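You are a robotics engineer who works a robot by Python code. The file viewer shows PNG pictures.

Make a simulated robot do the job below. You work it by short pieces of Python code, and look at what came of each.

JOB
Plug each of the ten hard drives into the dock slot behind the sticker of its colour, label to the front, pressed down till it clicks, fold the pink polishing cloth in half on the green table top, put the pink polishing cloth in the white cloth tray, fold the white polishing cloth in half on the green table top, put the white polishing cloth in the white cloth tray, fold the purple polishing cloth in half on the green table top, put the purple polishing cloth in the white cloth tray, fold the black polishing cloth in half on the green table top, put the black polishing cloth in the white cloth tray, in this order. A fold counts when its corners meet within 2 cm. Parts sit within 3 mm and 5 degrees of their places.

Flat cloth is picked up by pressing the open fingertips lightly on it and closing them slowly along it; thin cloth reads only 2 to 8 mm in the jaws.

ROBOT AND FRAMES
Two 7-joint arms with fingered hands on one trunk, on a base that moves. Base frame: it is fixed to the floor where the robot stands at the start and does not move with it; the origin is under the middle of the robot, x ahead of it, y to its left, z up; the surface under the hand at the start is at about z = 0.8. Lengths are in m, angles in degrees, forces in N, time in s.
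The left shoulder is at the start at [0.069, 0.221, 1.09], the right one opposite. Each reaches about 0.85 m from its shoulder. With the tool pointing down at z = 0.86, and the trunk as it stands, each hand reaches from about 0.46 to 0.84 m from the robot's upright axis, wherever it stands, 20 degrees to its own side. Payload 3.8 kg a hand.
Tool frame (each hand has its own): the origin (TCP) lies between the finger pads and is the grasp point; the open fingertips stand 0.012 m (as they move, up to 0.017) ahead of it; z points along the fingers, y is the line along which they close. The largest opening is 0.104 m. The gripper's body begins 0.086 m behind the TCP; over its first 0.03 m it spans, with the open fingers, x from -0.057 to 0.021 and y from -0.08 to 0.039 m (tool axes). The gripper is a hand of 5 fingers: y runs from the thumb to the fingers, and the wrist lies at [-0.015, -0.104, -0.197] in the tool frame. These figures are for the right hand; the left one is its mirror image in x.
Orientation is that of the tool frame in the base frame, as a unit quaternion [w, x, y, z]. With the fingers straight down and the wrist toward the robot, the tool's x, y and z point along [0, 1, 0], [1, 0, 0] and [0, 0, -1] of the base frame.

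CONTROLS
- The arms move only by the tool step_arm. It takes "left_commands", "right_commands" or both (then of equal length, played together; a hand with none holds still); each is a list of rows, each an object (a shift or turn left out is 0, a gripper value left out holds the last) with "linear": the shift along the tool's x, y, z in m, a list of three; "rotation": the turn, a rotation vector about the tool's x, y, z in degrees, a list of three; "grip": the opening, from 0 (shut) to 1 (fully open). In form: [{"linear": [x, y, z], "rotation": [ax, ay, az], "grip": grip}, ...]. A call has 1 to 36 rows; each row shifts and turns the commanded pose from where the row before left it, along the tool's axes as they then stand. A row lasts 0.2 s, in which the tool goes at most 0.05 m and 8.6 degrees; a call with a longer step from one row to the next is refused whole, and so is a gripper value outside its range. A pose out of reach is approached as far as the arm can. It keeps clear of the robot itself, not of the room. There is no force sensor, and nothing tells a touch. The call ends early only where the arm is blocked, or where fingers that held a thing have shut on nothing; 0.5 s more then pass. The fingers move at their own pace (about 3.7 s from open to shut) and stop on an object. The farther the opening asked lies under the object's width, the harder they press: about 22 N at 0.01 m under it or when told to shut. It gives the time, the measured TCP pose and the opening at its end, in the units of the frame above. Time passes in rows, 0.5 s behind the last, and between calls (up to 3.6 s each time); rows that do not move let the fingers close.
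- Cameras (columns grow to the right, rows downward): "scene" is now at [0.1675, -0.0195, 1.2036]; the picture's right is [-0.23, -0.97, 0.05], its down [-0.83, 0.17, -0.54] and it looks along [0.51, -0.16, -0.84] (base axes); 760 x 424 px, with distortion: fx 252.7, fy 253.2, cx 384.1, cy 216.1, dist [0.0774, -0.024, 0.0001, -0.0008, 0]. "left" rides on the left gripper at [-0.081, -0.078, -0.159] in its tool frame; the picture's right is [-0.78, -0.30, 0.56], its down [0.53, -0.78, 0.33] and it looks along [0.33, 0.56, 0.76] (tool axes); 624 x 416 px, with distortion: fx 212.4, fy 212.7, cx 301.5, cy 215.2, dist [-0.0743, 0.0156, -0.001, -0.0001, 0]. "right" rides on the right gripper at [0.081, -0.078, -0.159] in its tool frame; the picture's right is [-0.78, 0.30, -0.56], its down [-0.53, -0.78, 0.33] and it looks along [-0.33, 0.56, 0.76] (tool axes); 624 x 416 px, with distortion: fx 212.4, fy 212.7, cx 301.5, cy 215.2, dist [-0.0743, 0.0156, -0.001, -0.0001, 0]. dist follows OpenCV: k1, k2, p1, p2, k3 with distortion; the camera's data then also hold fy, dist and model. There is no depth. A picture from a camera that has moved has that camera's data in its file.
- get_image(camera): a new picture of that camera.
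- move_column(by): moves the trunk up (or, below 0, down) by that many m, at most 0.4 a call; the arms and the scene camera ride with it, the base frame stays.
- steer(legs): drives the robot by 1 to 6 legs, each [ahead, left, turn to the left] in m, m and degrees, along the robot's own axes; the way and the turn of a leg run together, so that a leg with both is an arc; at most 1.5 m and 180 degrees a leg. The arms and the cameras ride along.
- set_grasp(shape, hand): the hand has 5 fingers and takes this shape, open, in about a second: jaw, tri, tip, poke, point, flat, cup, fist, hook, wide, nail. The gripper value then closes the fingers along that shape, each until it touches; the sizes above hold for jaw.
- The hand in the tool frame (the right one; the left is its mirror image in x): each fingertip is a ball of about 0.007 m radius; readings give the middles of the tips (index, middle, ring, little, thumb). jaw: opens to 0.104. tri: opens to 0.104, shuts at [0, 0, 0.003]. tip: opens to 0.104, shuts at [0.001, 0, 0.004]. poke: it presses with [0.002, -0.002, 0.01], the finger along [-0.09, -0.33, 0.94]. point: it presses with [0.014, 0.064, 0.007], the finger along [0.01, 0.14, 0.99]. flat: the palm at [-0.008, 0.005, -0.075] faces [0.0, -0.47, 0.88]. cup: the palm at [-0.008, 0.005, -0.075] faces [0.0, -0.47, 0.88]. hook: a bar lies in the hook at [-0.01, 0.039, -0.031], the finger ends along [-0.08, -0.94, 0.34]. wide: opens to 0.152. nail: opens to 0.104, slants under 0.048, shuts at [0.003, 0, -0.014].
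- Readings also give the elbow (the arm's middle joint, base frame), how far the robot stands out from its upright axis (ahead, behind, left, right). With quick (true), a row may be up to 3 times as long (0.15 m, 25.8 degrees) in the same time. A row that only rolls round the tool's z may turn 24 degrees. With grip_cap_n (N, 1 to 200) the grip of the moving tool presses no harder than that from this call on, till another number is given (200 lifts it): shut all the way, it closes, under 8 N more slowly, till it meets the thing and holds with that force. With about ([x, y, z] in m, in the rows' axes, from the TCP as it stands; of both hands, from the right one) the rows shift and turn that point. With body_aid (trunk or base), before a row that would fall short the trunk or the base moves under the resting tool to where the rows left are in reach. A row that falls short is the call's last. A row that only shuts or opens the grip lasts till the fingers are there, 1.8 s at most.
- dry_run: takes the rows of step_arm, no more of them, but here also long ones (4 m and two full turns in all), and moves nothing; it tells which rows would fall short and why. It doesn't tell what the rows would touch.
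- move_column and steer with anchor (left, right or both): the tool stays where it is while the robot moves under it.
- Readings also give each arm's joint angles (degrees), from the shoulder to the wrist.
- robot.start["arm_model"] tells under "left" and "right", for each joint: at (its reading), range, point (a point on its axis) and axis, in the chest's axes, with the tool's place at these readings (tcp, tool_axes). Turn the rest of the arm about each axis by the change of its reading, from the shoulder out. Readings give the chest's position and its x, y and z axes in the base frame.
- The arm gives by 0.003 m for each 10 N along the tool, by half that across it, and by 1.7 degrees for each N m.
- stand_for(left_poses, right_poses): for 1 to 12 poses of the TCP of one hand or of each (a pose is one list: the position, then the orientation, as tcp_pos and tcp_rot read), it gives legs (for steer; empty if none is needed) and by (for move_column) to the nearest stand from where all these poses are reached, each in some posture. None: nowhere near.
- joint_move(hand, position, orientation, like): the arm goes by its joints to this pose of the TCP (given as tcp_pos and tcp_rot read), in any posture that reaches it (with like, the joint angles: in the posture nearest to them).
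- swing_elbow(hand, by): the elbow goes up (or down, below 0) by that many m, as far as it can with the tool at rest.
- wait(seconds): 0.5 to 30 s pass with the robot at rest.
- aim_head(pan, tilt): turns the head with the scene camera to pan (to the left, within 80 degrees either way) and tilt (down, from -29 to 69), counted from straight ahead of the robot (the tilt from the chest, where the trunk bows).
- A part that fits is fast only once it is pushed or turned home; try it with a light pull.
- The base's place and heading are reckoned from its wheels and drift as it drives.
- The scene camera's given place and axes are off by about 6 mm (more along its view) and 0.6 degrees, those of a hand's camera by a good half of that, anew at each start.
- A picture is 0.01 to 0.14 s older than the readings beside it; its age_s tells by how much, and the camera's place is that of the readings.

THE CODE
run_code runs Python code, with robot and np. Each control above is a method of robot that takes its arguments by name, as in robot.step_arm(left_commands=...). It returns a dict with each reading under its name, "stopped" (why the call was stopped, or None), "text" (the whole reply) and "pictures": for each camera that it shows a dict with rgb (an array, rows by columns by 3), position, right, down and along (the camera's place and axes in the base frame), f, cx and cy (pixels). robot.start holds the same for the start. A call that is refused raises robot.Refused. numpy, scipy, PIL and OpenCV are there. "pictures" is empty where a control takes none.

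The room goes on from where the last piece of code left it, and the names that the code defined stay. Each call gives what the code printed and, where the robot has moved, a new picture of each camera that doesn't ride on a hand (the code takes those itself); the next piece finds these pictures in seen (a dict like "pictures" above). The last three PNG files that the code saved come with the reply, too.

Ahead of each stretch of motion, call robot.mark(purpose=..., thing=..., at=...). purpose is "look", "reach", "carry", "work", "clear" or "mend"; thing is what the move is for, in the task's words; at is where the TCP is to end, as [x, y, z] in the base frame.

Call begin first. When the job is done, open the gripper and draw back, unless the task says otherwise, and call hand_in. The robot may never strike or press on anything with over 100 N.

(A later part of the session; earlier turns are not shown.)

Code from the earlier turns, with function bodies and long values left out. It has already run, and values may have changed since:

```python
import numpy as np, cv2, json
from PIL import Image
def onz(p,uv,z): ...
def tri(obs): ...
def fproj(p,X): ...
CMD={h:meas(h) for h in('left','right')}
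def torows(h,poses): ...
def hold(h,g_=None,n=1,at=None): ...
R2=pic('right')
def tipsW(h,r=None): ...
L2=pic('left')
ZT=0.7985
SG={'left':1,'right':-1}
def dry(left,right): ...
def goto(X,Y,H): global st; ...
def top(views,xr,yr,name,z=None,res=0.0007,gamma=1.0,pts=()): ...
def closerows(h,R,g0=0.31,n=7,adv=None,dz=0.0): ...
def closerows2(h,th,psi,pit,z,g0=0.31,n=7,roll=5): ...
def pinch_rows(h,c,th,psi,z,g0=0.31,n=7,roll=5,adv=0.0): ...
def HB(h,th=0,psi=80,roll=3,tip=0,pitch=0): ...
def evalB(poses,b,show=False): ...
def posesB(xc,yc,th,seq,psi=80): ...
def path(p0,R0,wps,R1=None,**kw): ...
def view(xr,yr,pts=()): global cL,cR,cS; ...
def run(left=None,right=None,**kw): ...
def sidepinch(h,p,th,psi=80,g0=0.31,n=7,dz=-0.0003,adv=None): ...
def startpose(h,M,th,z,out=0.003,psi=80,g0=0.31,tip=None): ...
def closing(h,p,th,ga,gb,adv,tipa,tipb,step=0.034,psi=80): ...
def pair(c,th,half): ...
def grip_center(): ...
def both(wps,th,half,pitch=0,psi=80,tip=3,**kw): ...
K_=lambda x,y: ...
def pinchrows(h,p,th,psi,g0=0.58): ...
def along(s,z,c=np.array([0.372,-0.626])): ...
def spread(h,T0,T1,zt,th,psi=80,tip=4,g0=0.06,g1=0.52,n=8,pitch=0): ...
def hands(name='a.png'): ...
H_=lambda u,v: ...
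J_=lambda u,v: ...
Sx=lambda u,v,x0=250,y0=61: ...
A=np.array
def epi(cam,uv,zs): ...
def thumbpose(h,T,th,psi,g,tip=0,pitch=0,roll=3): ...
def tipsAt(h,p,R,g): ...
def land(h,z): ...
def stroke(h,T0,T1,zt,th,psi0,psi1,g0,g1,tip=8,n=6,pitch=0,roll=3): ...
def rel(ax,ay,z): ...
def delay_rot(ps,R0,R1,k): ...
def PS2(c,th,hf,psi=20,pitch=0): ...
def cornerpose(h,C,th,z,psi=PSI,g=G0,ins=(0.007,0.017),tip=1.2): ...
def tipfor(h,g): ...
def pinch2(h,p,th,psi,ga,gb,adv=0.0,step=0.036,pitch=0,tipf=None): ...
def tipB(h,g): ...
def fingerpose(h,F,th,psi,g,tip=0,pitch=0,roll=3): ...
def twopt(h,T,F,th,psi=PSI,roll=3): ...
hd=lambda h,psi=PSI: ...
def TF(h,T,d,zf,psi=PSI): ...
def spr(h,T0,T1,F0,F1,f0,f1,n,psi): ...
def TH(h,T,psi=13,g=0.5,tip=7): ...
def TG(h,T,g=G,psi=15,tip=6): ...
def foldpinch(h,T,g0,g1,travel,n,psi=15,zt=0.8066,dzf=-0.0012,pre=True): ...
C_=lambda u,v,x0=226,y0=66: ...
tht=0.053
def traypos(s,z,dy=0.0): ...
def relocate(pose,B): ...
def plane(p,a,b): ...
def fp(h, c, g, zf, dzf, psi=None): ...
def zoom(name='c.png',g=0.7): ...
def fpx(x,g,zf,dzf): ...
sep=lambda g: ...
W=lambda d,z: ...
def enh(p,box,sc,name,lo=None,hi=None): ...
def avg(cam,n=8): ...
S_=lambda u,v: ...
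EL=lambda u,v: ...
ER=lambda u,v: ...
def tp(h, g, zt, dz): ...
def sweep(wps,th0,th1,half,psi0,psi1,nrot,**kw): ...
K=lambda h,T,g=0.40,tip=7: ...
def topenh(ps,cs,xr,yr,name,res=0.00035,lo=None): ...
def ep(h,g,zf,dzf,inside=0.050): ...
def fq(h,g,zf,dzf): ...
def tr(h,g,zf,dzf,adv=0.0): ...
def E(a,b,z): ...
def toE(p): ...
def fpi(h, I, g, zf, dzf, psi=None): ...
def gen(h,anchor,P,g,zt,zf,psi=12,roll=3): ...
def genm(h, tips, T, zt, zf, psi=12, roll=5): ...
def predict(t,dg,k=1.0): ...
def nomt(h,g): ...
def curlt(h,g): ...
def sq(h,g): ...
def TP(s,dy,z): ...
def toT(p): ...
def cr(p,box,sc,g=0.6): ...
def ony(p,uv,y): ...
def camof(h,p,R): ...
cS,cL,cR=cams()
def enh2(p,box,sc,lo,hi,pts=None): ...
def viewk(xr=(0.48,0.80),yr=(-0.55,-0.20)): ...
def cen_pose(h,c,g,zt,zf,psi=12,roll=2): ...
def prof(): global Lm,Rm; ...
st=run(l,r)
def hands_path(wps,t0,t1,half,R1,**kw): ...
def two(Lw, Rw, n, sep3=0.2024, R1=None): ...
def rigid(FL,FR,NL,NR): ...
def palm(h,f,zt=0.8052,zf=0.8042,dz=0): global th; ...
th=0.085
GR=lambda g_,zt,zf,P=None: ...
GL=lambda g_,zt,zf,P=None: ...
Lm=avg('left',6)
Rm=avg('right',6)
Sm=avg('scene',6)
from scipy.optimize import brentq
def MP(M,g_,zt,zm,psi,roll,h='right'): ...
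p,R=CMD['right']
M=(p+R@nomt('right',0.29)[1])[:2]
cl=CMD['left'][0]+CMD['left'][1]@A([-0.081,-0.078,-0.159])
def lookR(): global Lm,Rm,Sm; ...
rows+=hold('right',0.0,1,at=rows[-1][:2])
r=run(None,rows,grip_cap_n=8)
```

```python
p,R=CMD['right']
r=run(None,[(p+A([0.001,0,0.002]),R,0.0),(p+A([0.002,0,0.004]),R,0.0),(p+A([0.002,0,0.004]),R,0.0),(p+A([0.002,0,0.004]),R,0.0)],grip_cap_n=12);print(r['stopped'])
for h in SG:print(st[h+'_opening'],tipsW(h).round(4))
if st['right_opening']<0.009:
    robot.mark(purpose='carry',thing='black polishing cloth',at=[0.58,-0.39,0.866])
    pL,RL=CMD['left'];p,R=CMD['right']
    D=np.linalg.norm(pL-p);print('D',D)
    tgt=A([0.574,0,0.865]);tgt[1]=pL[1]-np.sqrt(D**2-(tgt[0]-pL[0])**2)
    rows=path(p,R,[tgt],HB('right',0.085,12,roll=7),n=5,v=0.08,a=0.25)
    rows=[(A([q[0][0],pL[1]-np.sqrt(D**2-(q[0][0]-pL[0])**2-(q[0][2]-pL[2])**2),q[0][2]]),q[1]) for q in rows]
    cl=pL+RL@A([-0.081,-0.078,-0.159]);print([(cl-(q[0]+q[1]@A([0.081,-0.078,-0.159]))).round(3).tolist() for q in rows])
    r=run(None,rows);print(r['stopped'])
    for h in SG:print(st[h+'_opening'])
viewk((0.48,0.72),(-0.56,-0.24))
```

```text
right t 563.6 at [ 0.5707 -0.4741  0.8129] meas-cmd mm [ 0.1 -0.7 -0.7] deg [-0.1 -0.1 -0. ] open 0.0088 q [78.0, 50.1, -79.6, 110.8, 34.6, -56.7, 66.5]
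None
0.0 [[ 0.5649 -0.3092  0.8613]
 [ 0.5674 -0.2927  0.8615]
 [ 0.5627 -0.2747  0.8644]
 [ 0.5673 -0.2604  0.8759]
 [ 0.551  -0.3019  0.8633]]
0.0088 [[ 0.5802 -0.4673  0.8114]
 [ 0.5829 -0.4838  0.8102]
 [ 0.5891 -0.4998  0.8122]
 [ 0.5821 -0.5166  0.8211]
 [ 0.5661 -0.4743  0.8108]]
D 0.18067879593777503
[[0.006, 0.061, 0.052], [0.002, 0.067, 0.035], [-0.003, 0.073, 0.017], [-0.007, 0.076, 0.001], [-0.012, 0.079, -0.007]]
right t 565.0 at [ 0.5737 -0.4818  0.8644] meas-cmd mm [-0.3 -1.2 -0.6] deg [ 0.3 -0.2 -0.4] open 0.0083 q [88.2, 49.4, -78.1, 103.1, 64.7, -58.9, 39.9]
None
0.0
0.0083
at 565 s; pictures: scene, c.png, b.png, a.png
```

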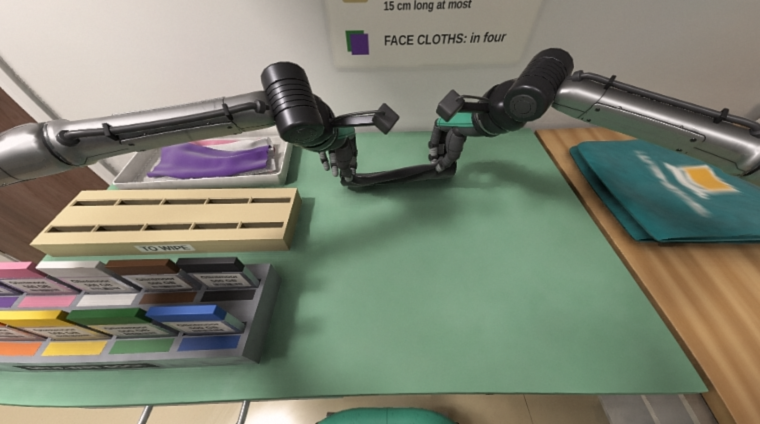

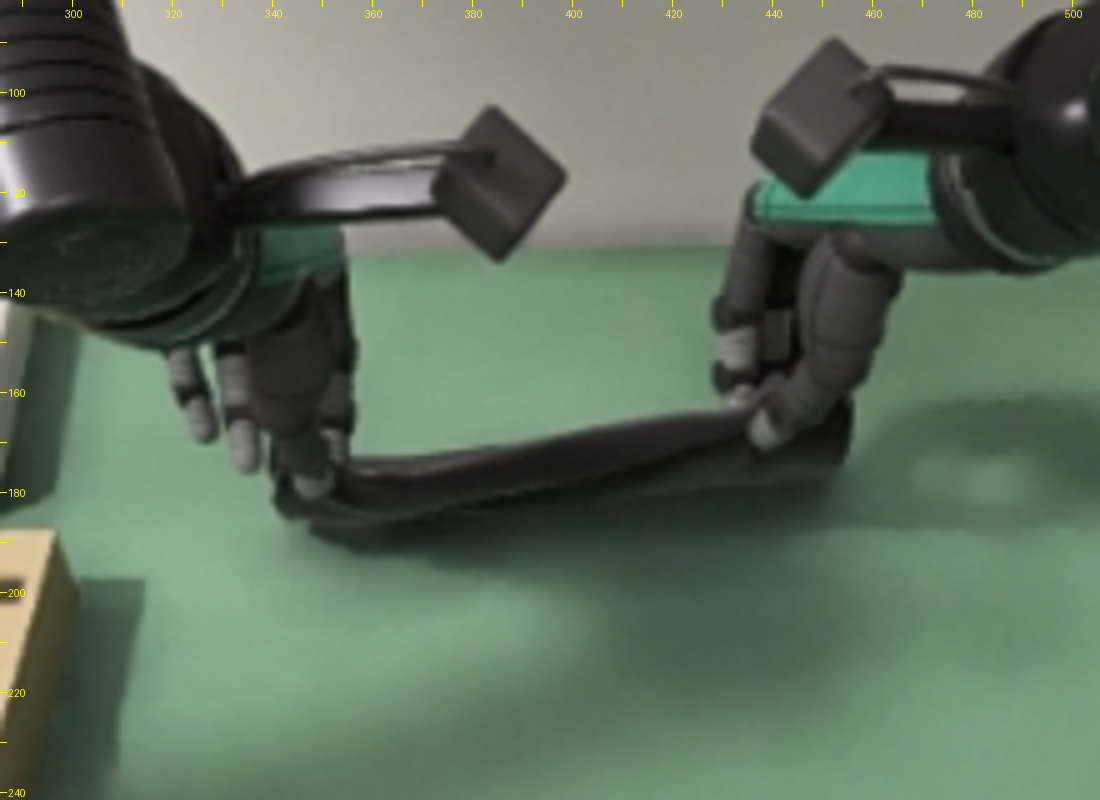

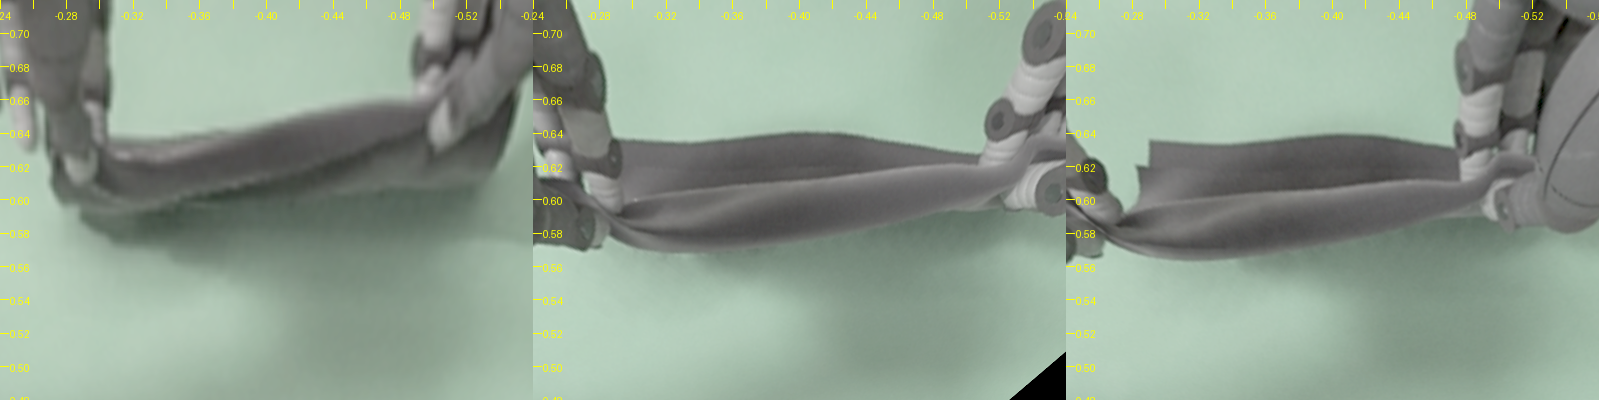

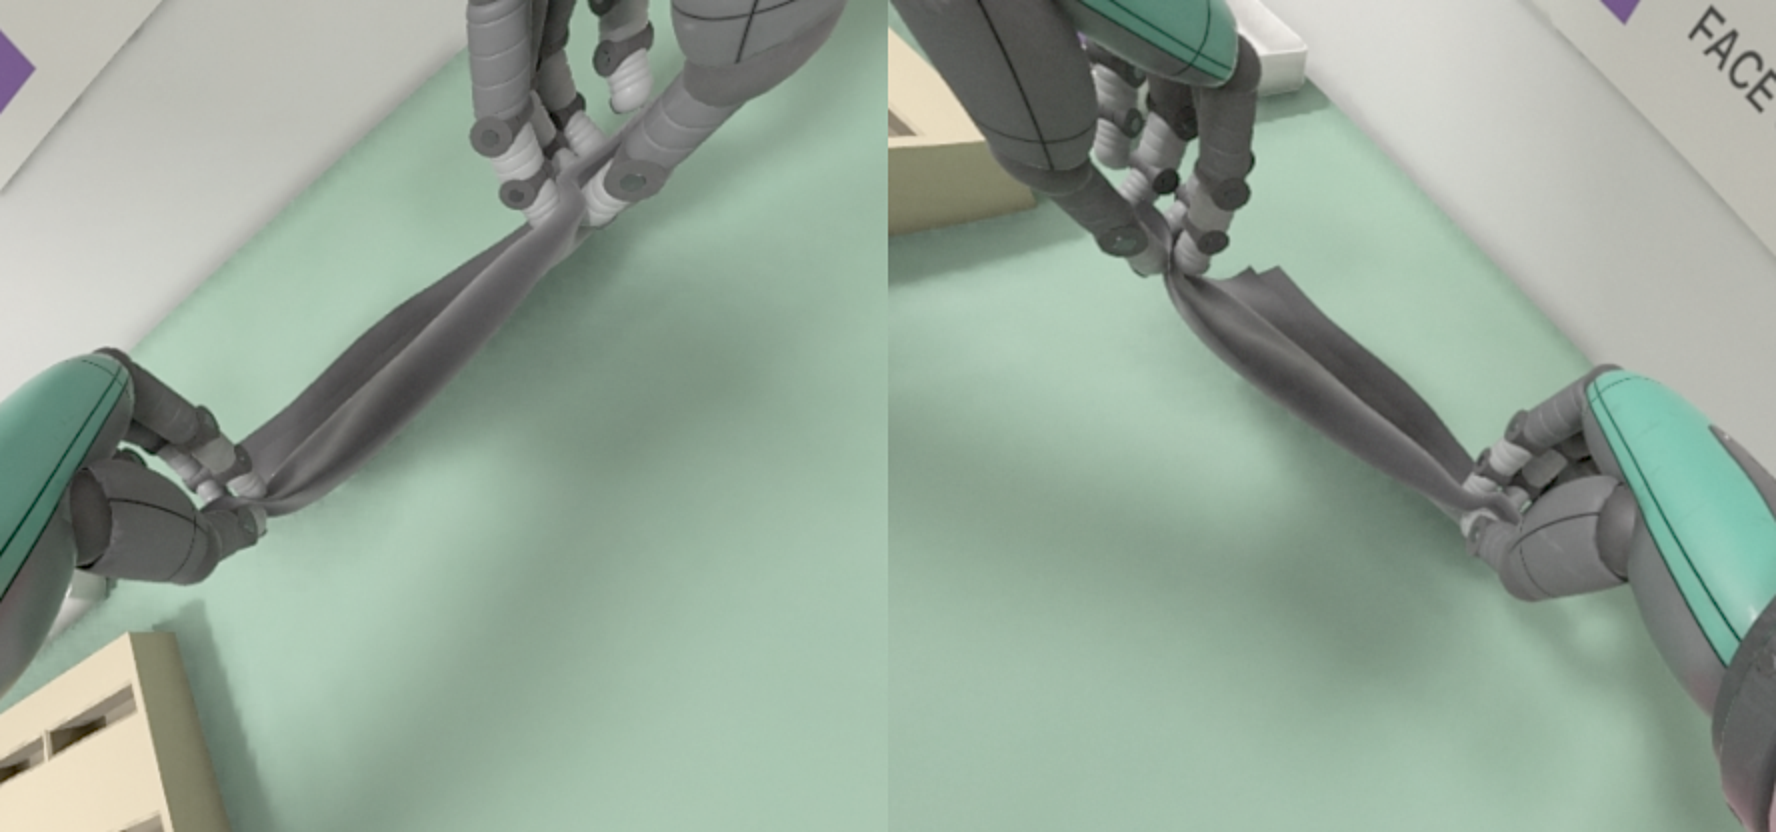

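```python
c=rel(0.62,0,0.965);print(c)
tb=np.radians(-3.1)
d=CMD['left'][0]-CMD['right'][0];t0=np.arctan2(-d[0],d[1]);c0,h0=grip_center()
R1={h:HB(h,tb,10,roll=6) for h in SG}
up=hands_path([c0+A([0.012,0,0.05]),c],t0,tb,0.0915,R1,v=0.10,a=0.25,rad=0.04)
for i in (0,len(up['left'])//2,-1):
    print(np.linalg.norm((up['left'][i][0]+up['left'][i][1]@A([-0.081,-0.078,-0.159]))-(up['right'][i][0]+up['right'][i][1]@A([0.081,-0.078,-0.159]))).round(3),end=' ')
if dry(up['left'],up['right']):
    robot.mark(purpose='carry',thing='black polishing cloth',at=list(c))
    r=run(up['left'],up['right']);print(r['stopped'])
    view((0.5,0.80),(-0.56,-0.22))
    a=np.hstack([L2['rgb'][:,180:],R2['rgb'][:,:444]]);Image.fromarray((255*(a/255.)**0.55).astype(np.uint8)).resize((1776,832),Image.BICUBIC).save('a.png')
    Image.fromarray(enh2(avg('scene',6),(300,80,490,190),7,10,90)).save('t.png')
```

```text
[ 0.61329274 -0.38102886  0.965     ]
0.083 0.083 0.084 every row is in reach
left t 567.0 at [ 0.6183 -0.2922  0.9651] meas-cmd mm [ 0.1 -2.5  0.1] deg [ 0.2 -0.2 -0.4] open 0.0 q [103.1, 38.9, -79.9, 93.5, 68.9, -70.5, 47.8]
right t 567.0 at [ 0.6089 -0.4747  0.9644] meas-cmd mm [ 0.6 -2.3 -0.6] deg [ 0.3 -0.2 -0.2] open 0.0083 q [98.9, 41.2, -74.6, 95.0, 66.8, -72.5, 46.8]
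None
at 568 s; pictures: scene, c.png, a.png, t.png
```

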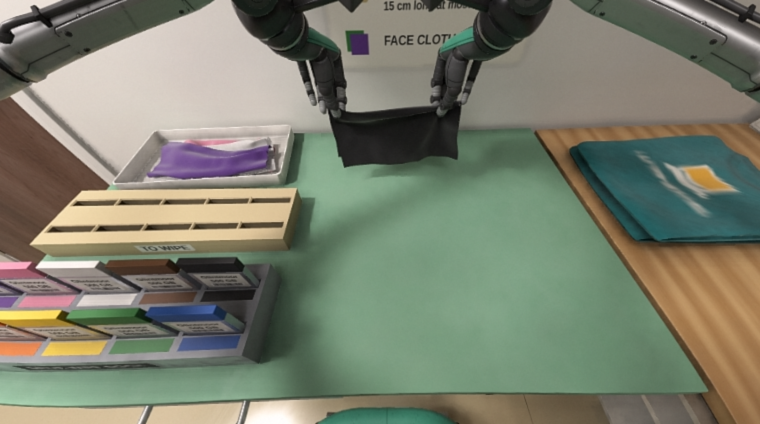

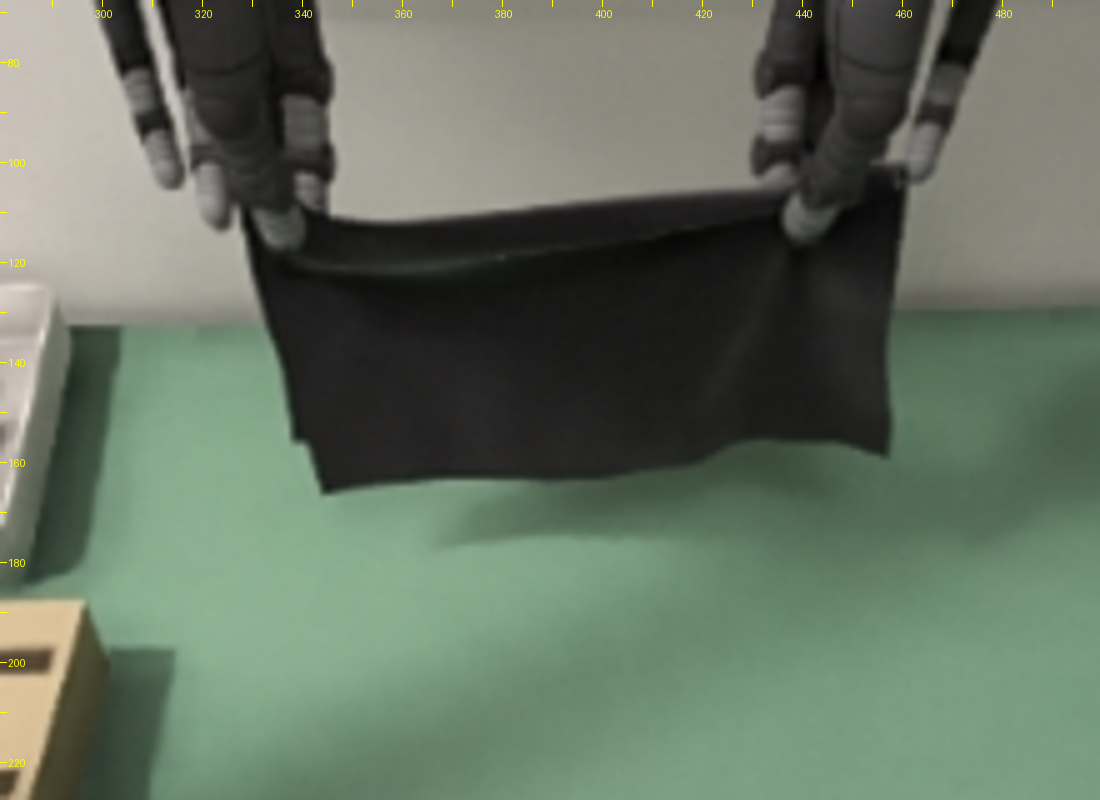

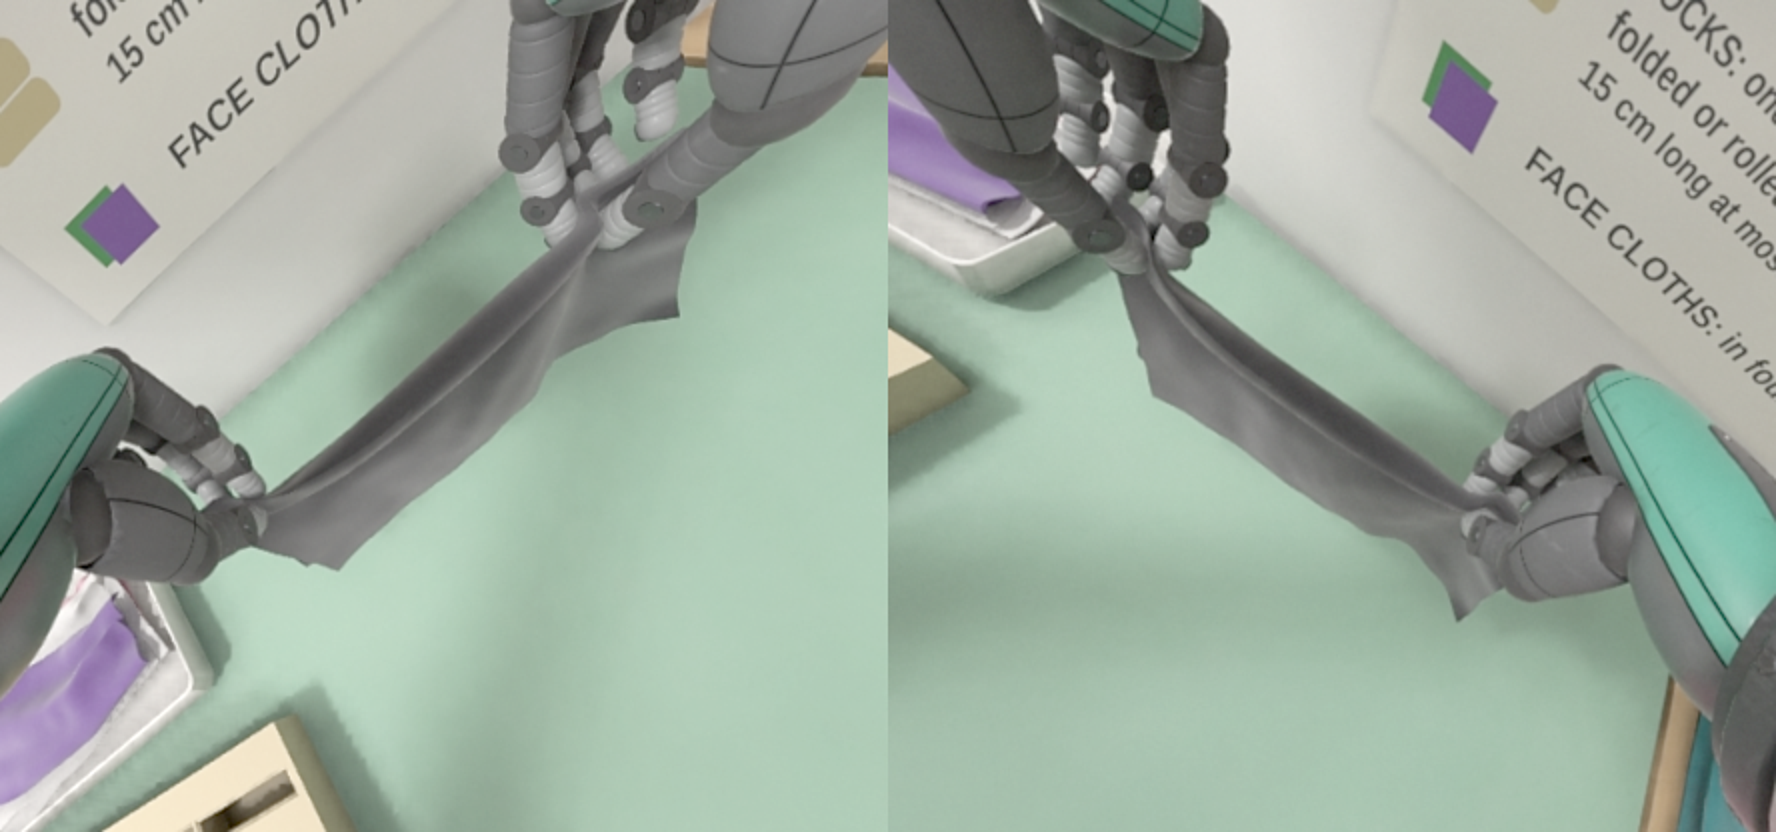

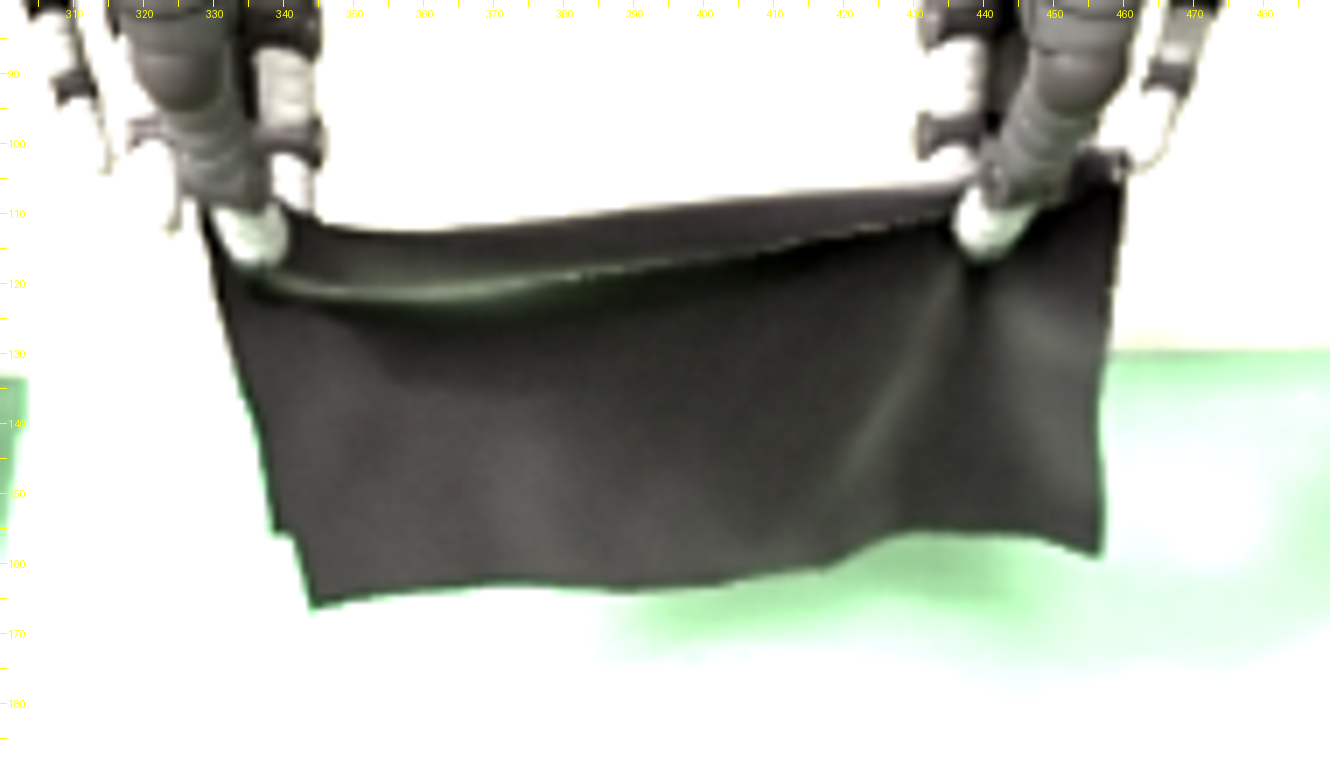

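```python
a=tri([(cS,(343.8,166.3)),(cL,(349.5,285)),(cR,(132,197.5))]);b=tri([(cS,(338.3,155.8)),(cL,(334,282.5)),(cR,(124.5,176))]);print(a,b,a[0]-b[0],np.linalg.norm(a[0]-b[0]))
c=tri([(cS,(456.7,159)),(cL,(519.5,158)),(cR,(285.5,310))]);print(c)
Lm=avg('left',8);Rm=avg('right',8)
Image.fromarray(np.hstack([enh2(Lm,(450,90,540,190),7,10,130),enh2(Rm,(240,240,330,340),7,10,130)])).save('u.png')
print(tipsW('left').round(4),tipsW('right').round(4))
```

```text
(array([ 0.60050461, -0.28894924,  0.85018203]), [array([1.3, 0.6]), array([-0.6, -0.2]), array([-1.6, -1.4])]) (array([ 0.60811119, -0.27856536,  0.87374607]), [array([ 0.4, -0.1]), array([-1.1,  0.3]), array([-0.1,  0.8])]) [-0.00760658 -0.01038388 -0.02356404] 0.026850492443423715
(array([ 0.58014869, -0.52036159,  0.87591291]), [array([ 0.9, -0.2]), array([-0.9, -0.8]), array([-1.8,  0.1])])
[[ 0.6242 -0.2998  0.9611]
 [ 0.6284 -0.2838  0.9602]
 [ 0.6257 -0.2652  0.962 ]
 [ 0.632  -0.2508  0.9725]
 [ 0.6112 -0.2909  0.9629]] [[ 0.6175 -0.4677  0.9623]
 [ 0.6195 -0.4841  0.9596]
 [ 0.6271 -0.5001  0.9614]
 [ 0.6226 -0.5167  0.9717]
 [ 0.6045 -0.4741  0.9645]]
at 568 s; pictures: t.png, u.png
```

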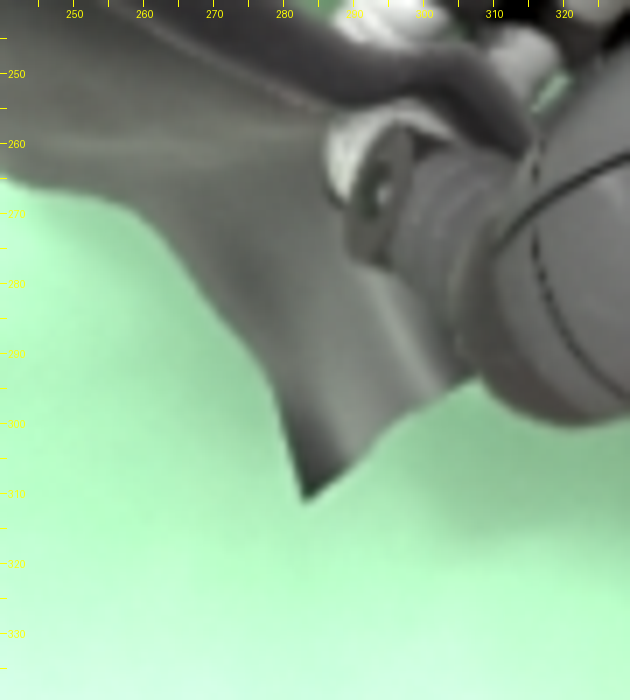

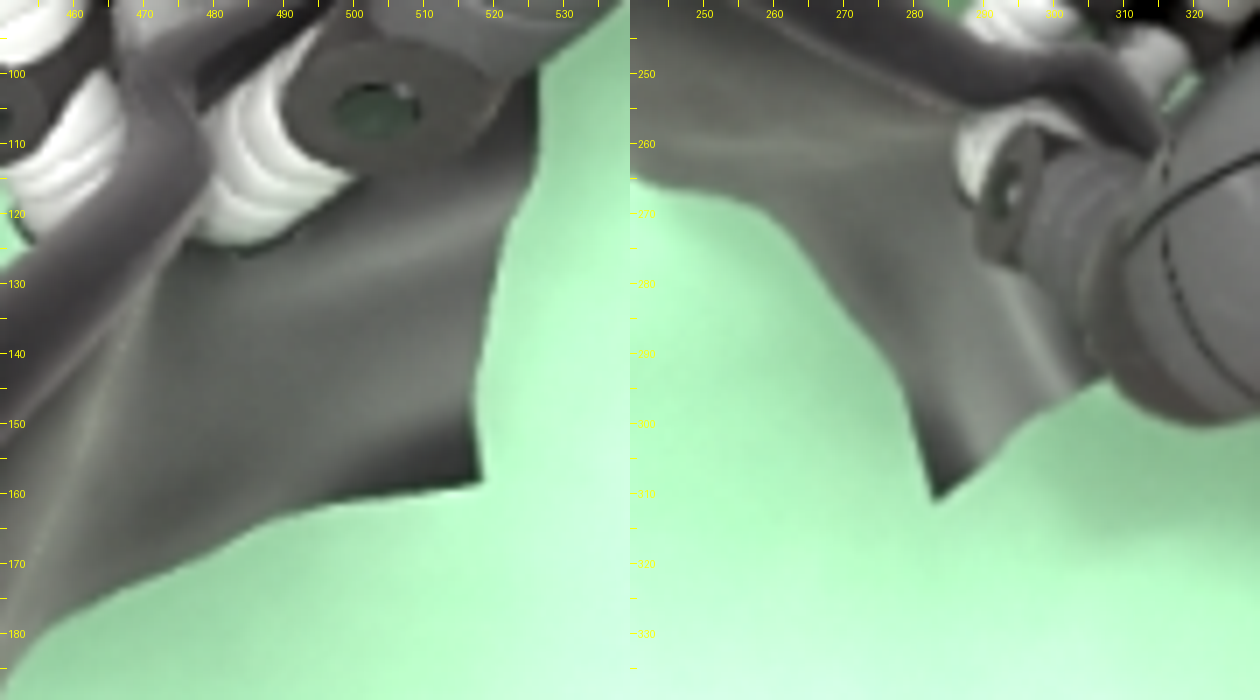

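```python
robot.mark(purpose='carry',thing='black polishing cloth',at=[0.619,0.03,0.965])
goto(0.0,-0.003,3.1)
print([ (h,CMD[h][0].round(4),st[h+'_opening']) for h in SG])
view((0.55,0.82),(-0.16,0.22))
a=np.hstack([L2['rgb'][:,180:],R2['rgb'][:,:444]]);Image.fromarray((255*(a/255.)**0.8).astype(np.uint8)).resize((1776,832),Image.BICUBIC).save('a.png')
```

```text
base [-0.0011, 0.0068, 3.6] None
[('left', array([0.611 , 0.1267, 0.9652]), 0.0), ('right', array([ 0.6212, -0.0551,  0.9642]), 0.0083)]
at 571 s; pictures: scene, b.png, c.png, a.png
```

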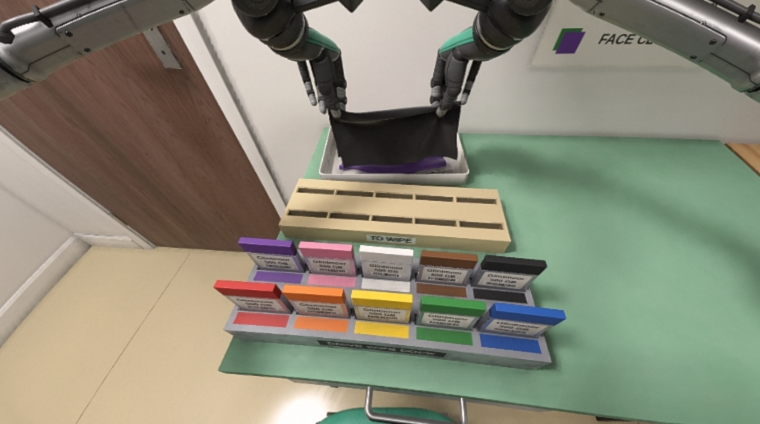

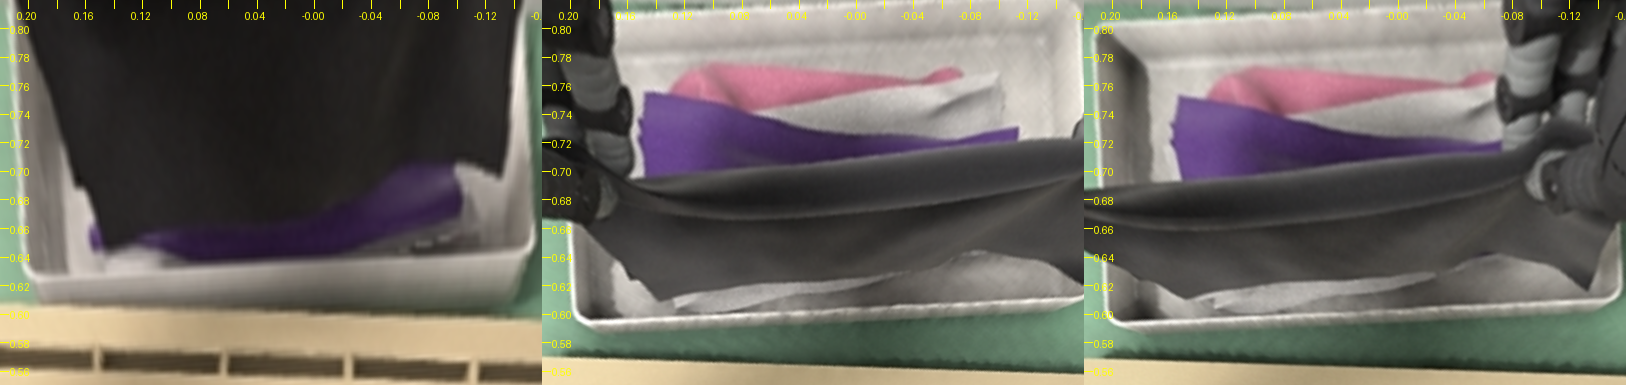

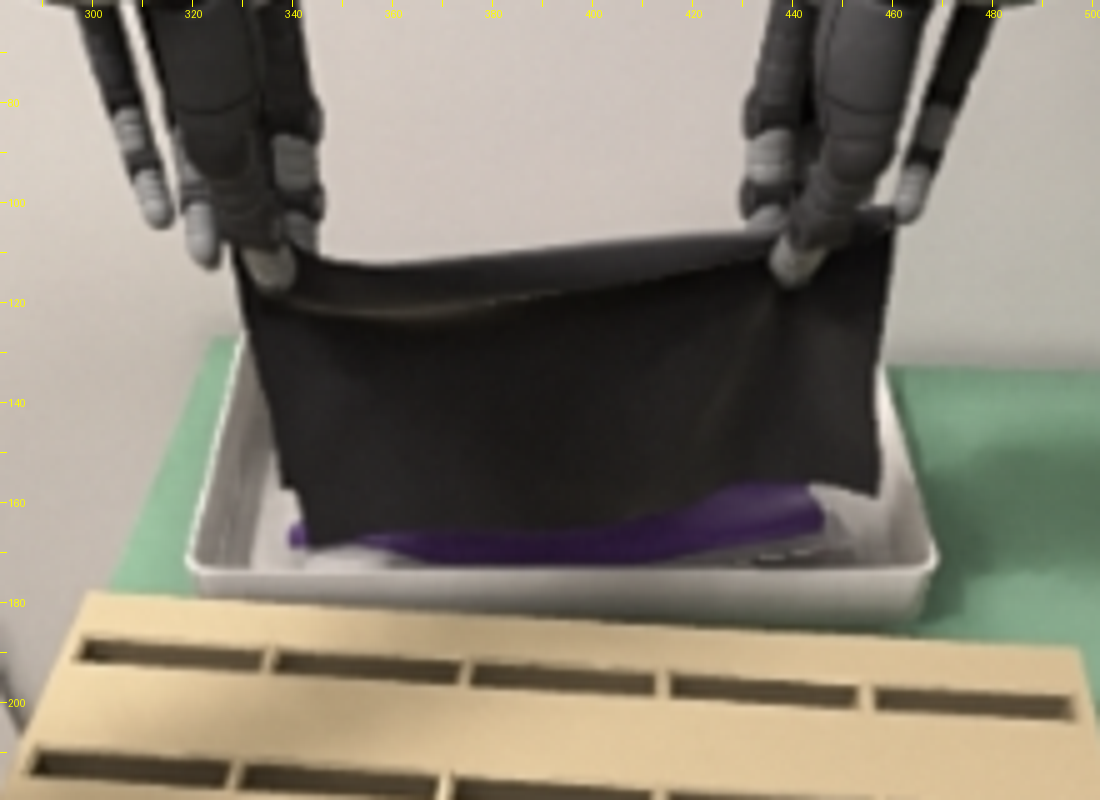

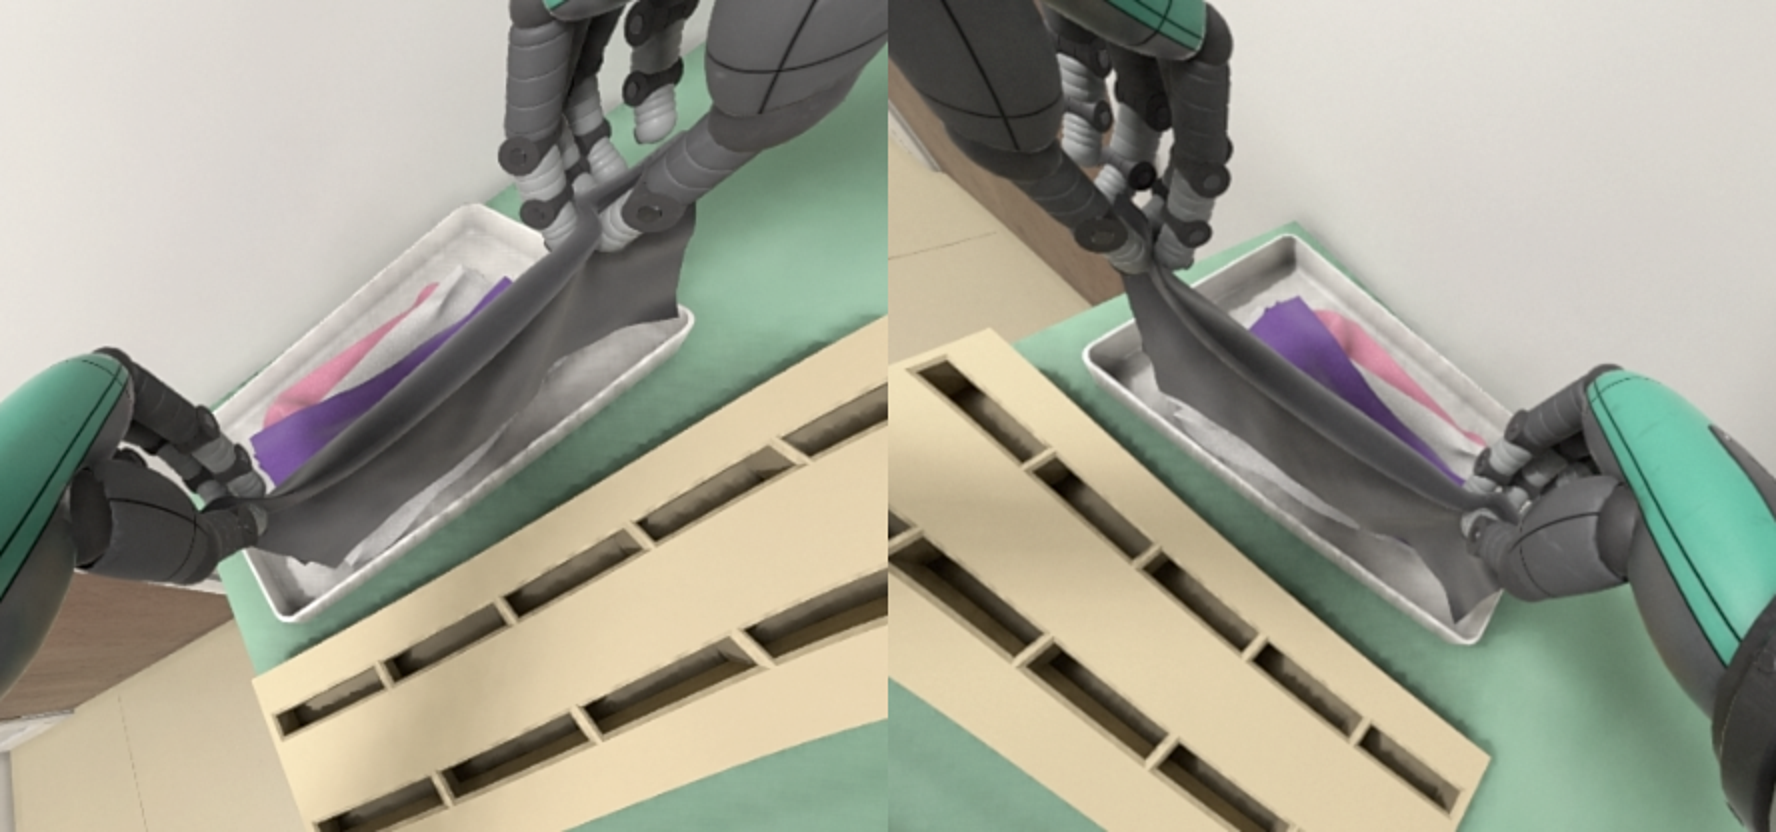

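```python
top([cS,cL,cR],(0.56,0.82),(-0.17,0.22),'b.png',z=0.83,res=0.00065)
print('purple TL',tri([(cL,(305.5,218.5)),(cR,(205.5,148))]))
print('black NL',tri([(cS,(342.7,168.7)),(cL,(349,285)),(cR,(133,198))]))
print('black FL',tri([(cS,(338,157.3)),(cL,(334,282))]))
print('black NR',tri([(cS,(457.2,159)),(cL,(519.5,159)),(cR,(284,311))]))
```

```text
purple TL (array([0.73611425, 0.13939008, 0.8248876 ]), [array([0.1, 0.1]), array([ 0.1, -0.1])])
black NL (array([0.59560212, 0.12947557, 0.8414518 ]), [array([1.9, 0.7]), array([-1.2,  0.5]), array([-1.6, -1.7])])
black FL (array([0.60146618, 0.13880017, 0.86823098]), [array([0.9, 0.1]), array([-1.3,  0.9])])
black NR (array([ 0.596541  , -0.10496184,  0.87728297]), [array([ 0.5, -0. ]), array([-0.1, -0.6]), array([-1. , -0.3])])
at 571 s; pictures: b.png
```

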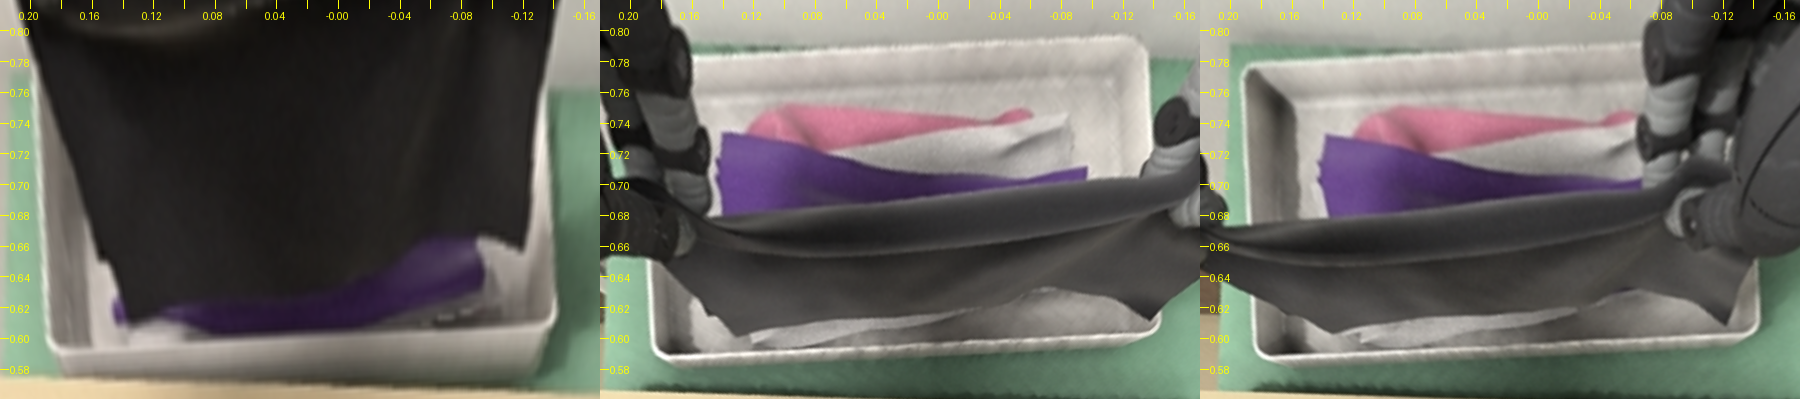

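```python
for uv in [(322.5,127),(465,133),(500,133.7),(600,136.5)]:print(np.round(onz(cS,uv,ZT),3))
print(np.round(onz(cR,(203.5,111),ZT),3),np.round(onz(cL,(180+520/2,186/2),ZT),3))
th=tht
R2h={h:HB(h,tht,10,roll=6,pitch=8) for h in SG}
print(R2h['left'].round(2))
s1=two([(0.65,0.125,0.978),(0.738,0.122,0.975),(0.745,0.122,0.955)],[(0.66,0.965),(0.742,0.942),(0.748,0.922)],9,sep3=0.1818,R1=R2h)
print([q[0].round(3).tolist() for q in s1['right']])
print(np.linalg.norm((s1['left'][-1][0]+s1['left'][-1][1]@A([-0.081,-0.078,-0.159]))-(s1['right'][-1][0]+s1['right'][-1][1]@A([0.081,-0.078,-0.159]))))
dry(s1['left'],s1['right'])
```

```text
[0.821 0.234 0.798]
[ 0.81  -0.166  0.798]
[ 0.808 -0.258  0.798]
[ 0.799 -0.503  0.798]
[0.817 0.22  0.798] [ 0.799 -0.191  0.798]
[[ 0.13  0.98  0.13]
 [ 0.99 -0.12 -0.1 ]
 [-0.08  0.14 -0.99]]
[[0.63, -0.055, 0.964], [0.648, -0.056, 0.965], [0.665, -0.056, 0.963], [0.682, -0.056, 0.959], [0.699, -0.057, 0.954], [0.716, -0.057, 0.949], [0.733, -0.057, 0.943], [0.745, -0.057, 0.93], [0.748, -0.057, 0.922]]
0.08661666399088086
every row is in reach
at 571 s; pictures: scene
```

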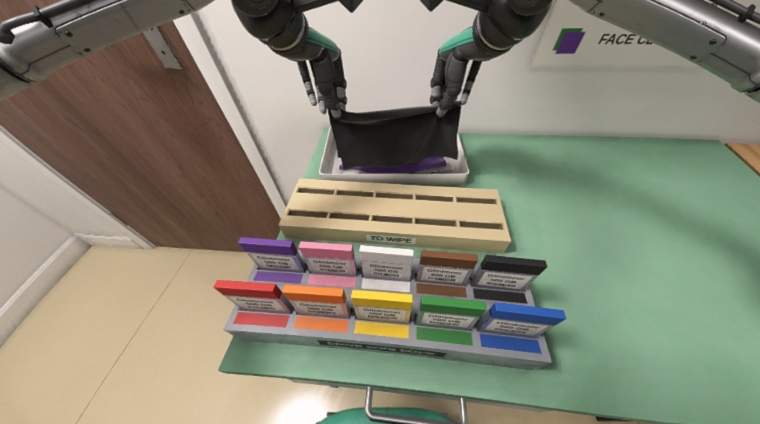

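```python
robot.mark(purpose='carry',thing='black polishing cloth',at=[0.753,0.032,0.94])
s1=two([(0.65,0.125,0.980),(0.742,0.122,0.977),(0.750,0.122,0.958)],[(0.66,0.966),(0.748,0.946),(0.756,0.925)],10,sep3=0.1818,R1=R2h)
r=run(s1['left'],s1['right']);print(r['stopped'])
def lookT(box=(300,70,490,180)):
    view((0.58,0.82),(-0.16,0.22));top([cS,cL,cR],(0.58,0.82),(-0.16,0.21),'b.png',z=0.82,res=0.00065,gamma=0.7)
    a=np.hstack([L2['rgb'][:,180:],R2['rgb'][:,:444]]);Image.fromarray((255*(a/255.)**0.7).astype(np.uint8)).resize((1776,832),Image.BICUBIC).save('a.png')
    enh2(avg('scene',4),box,7,5,140)
lookT()
```

```text
left t 573.7 at [0.7501 0.1212 0.9582] meas-cmd mm [ 0.1 -0.8  0.2] deg [-0.   0.2 -0.2] open 0.0 q [101.6, 18.7, -79.2, 54.4, 67.3, -56.2, 29.5]
right t 573.7 at [ 0.7563 -0.0581  0.9251] meas-cmd mm [ 0.3 -1.4  0.1] deg [-0.  -0.3  0.1] open 0.0083 q [95.1, 25.3, -74.3, 61.1, 61.6, -55.6, 29.8]
None
at 574 s; pictures: scene, b.png, a.png, t.png
```

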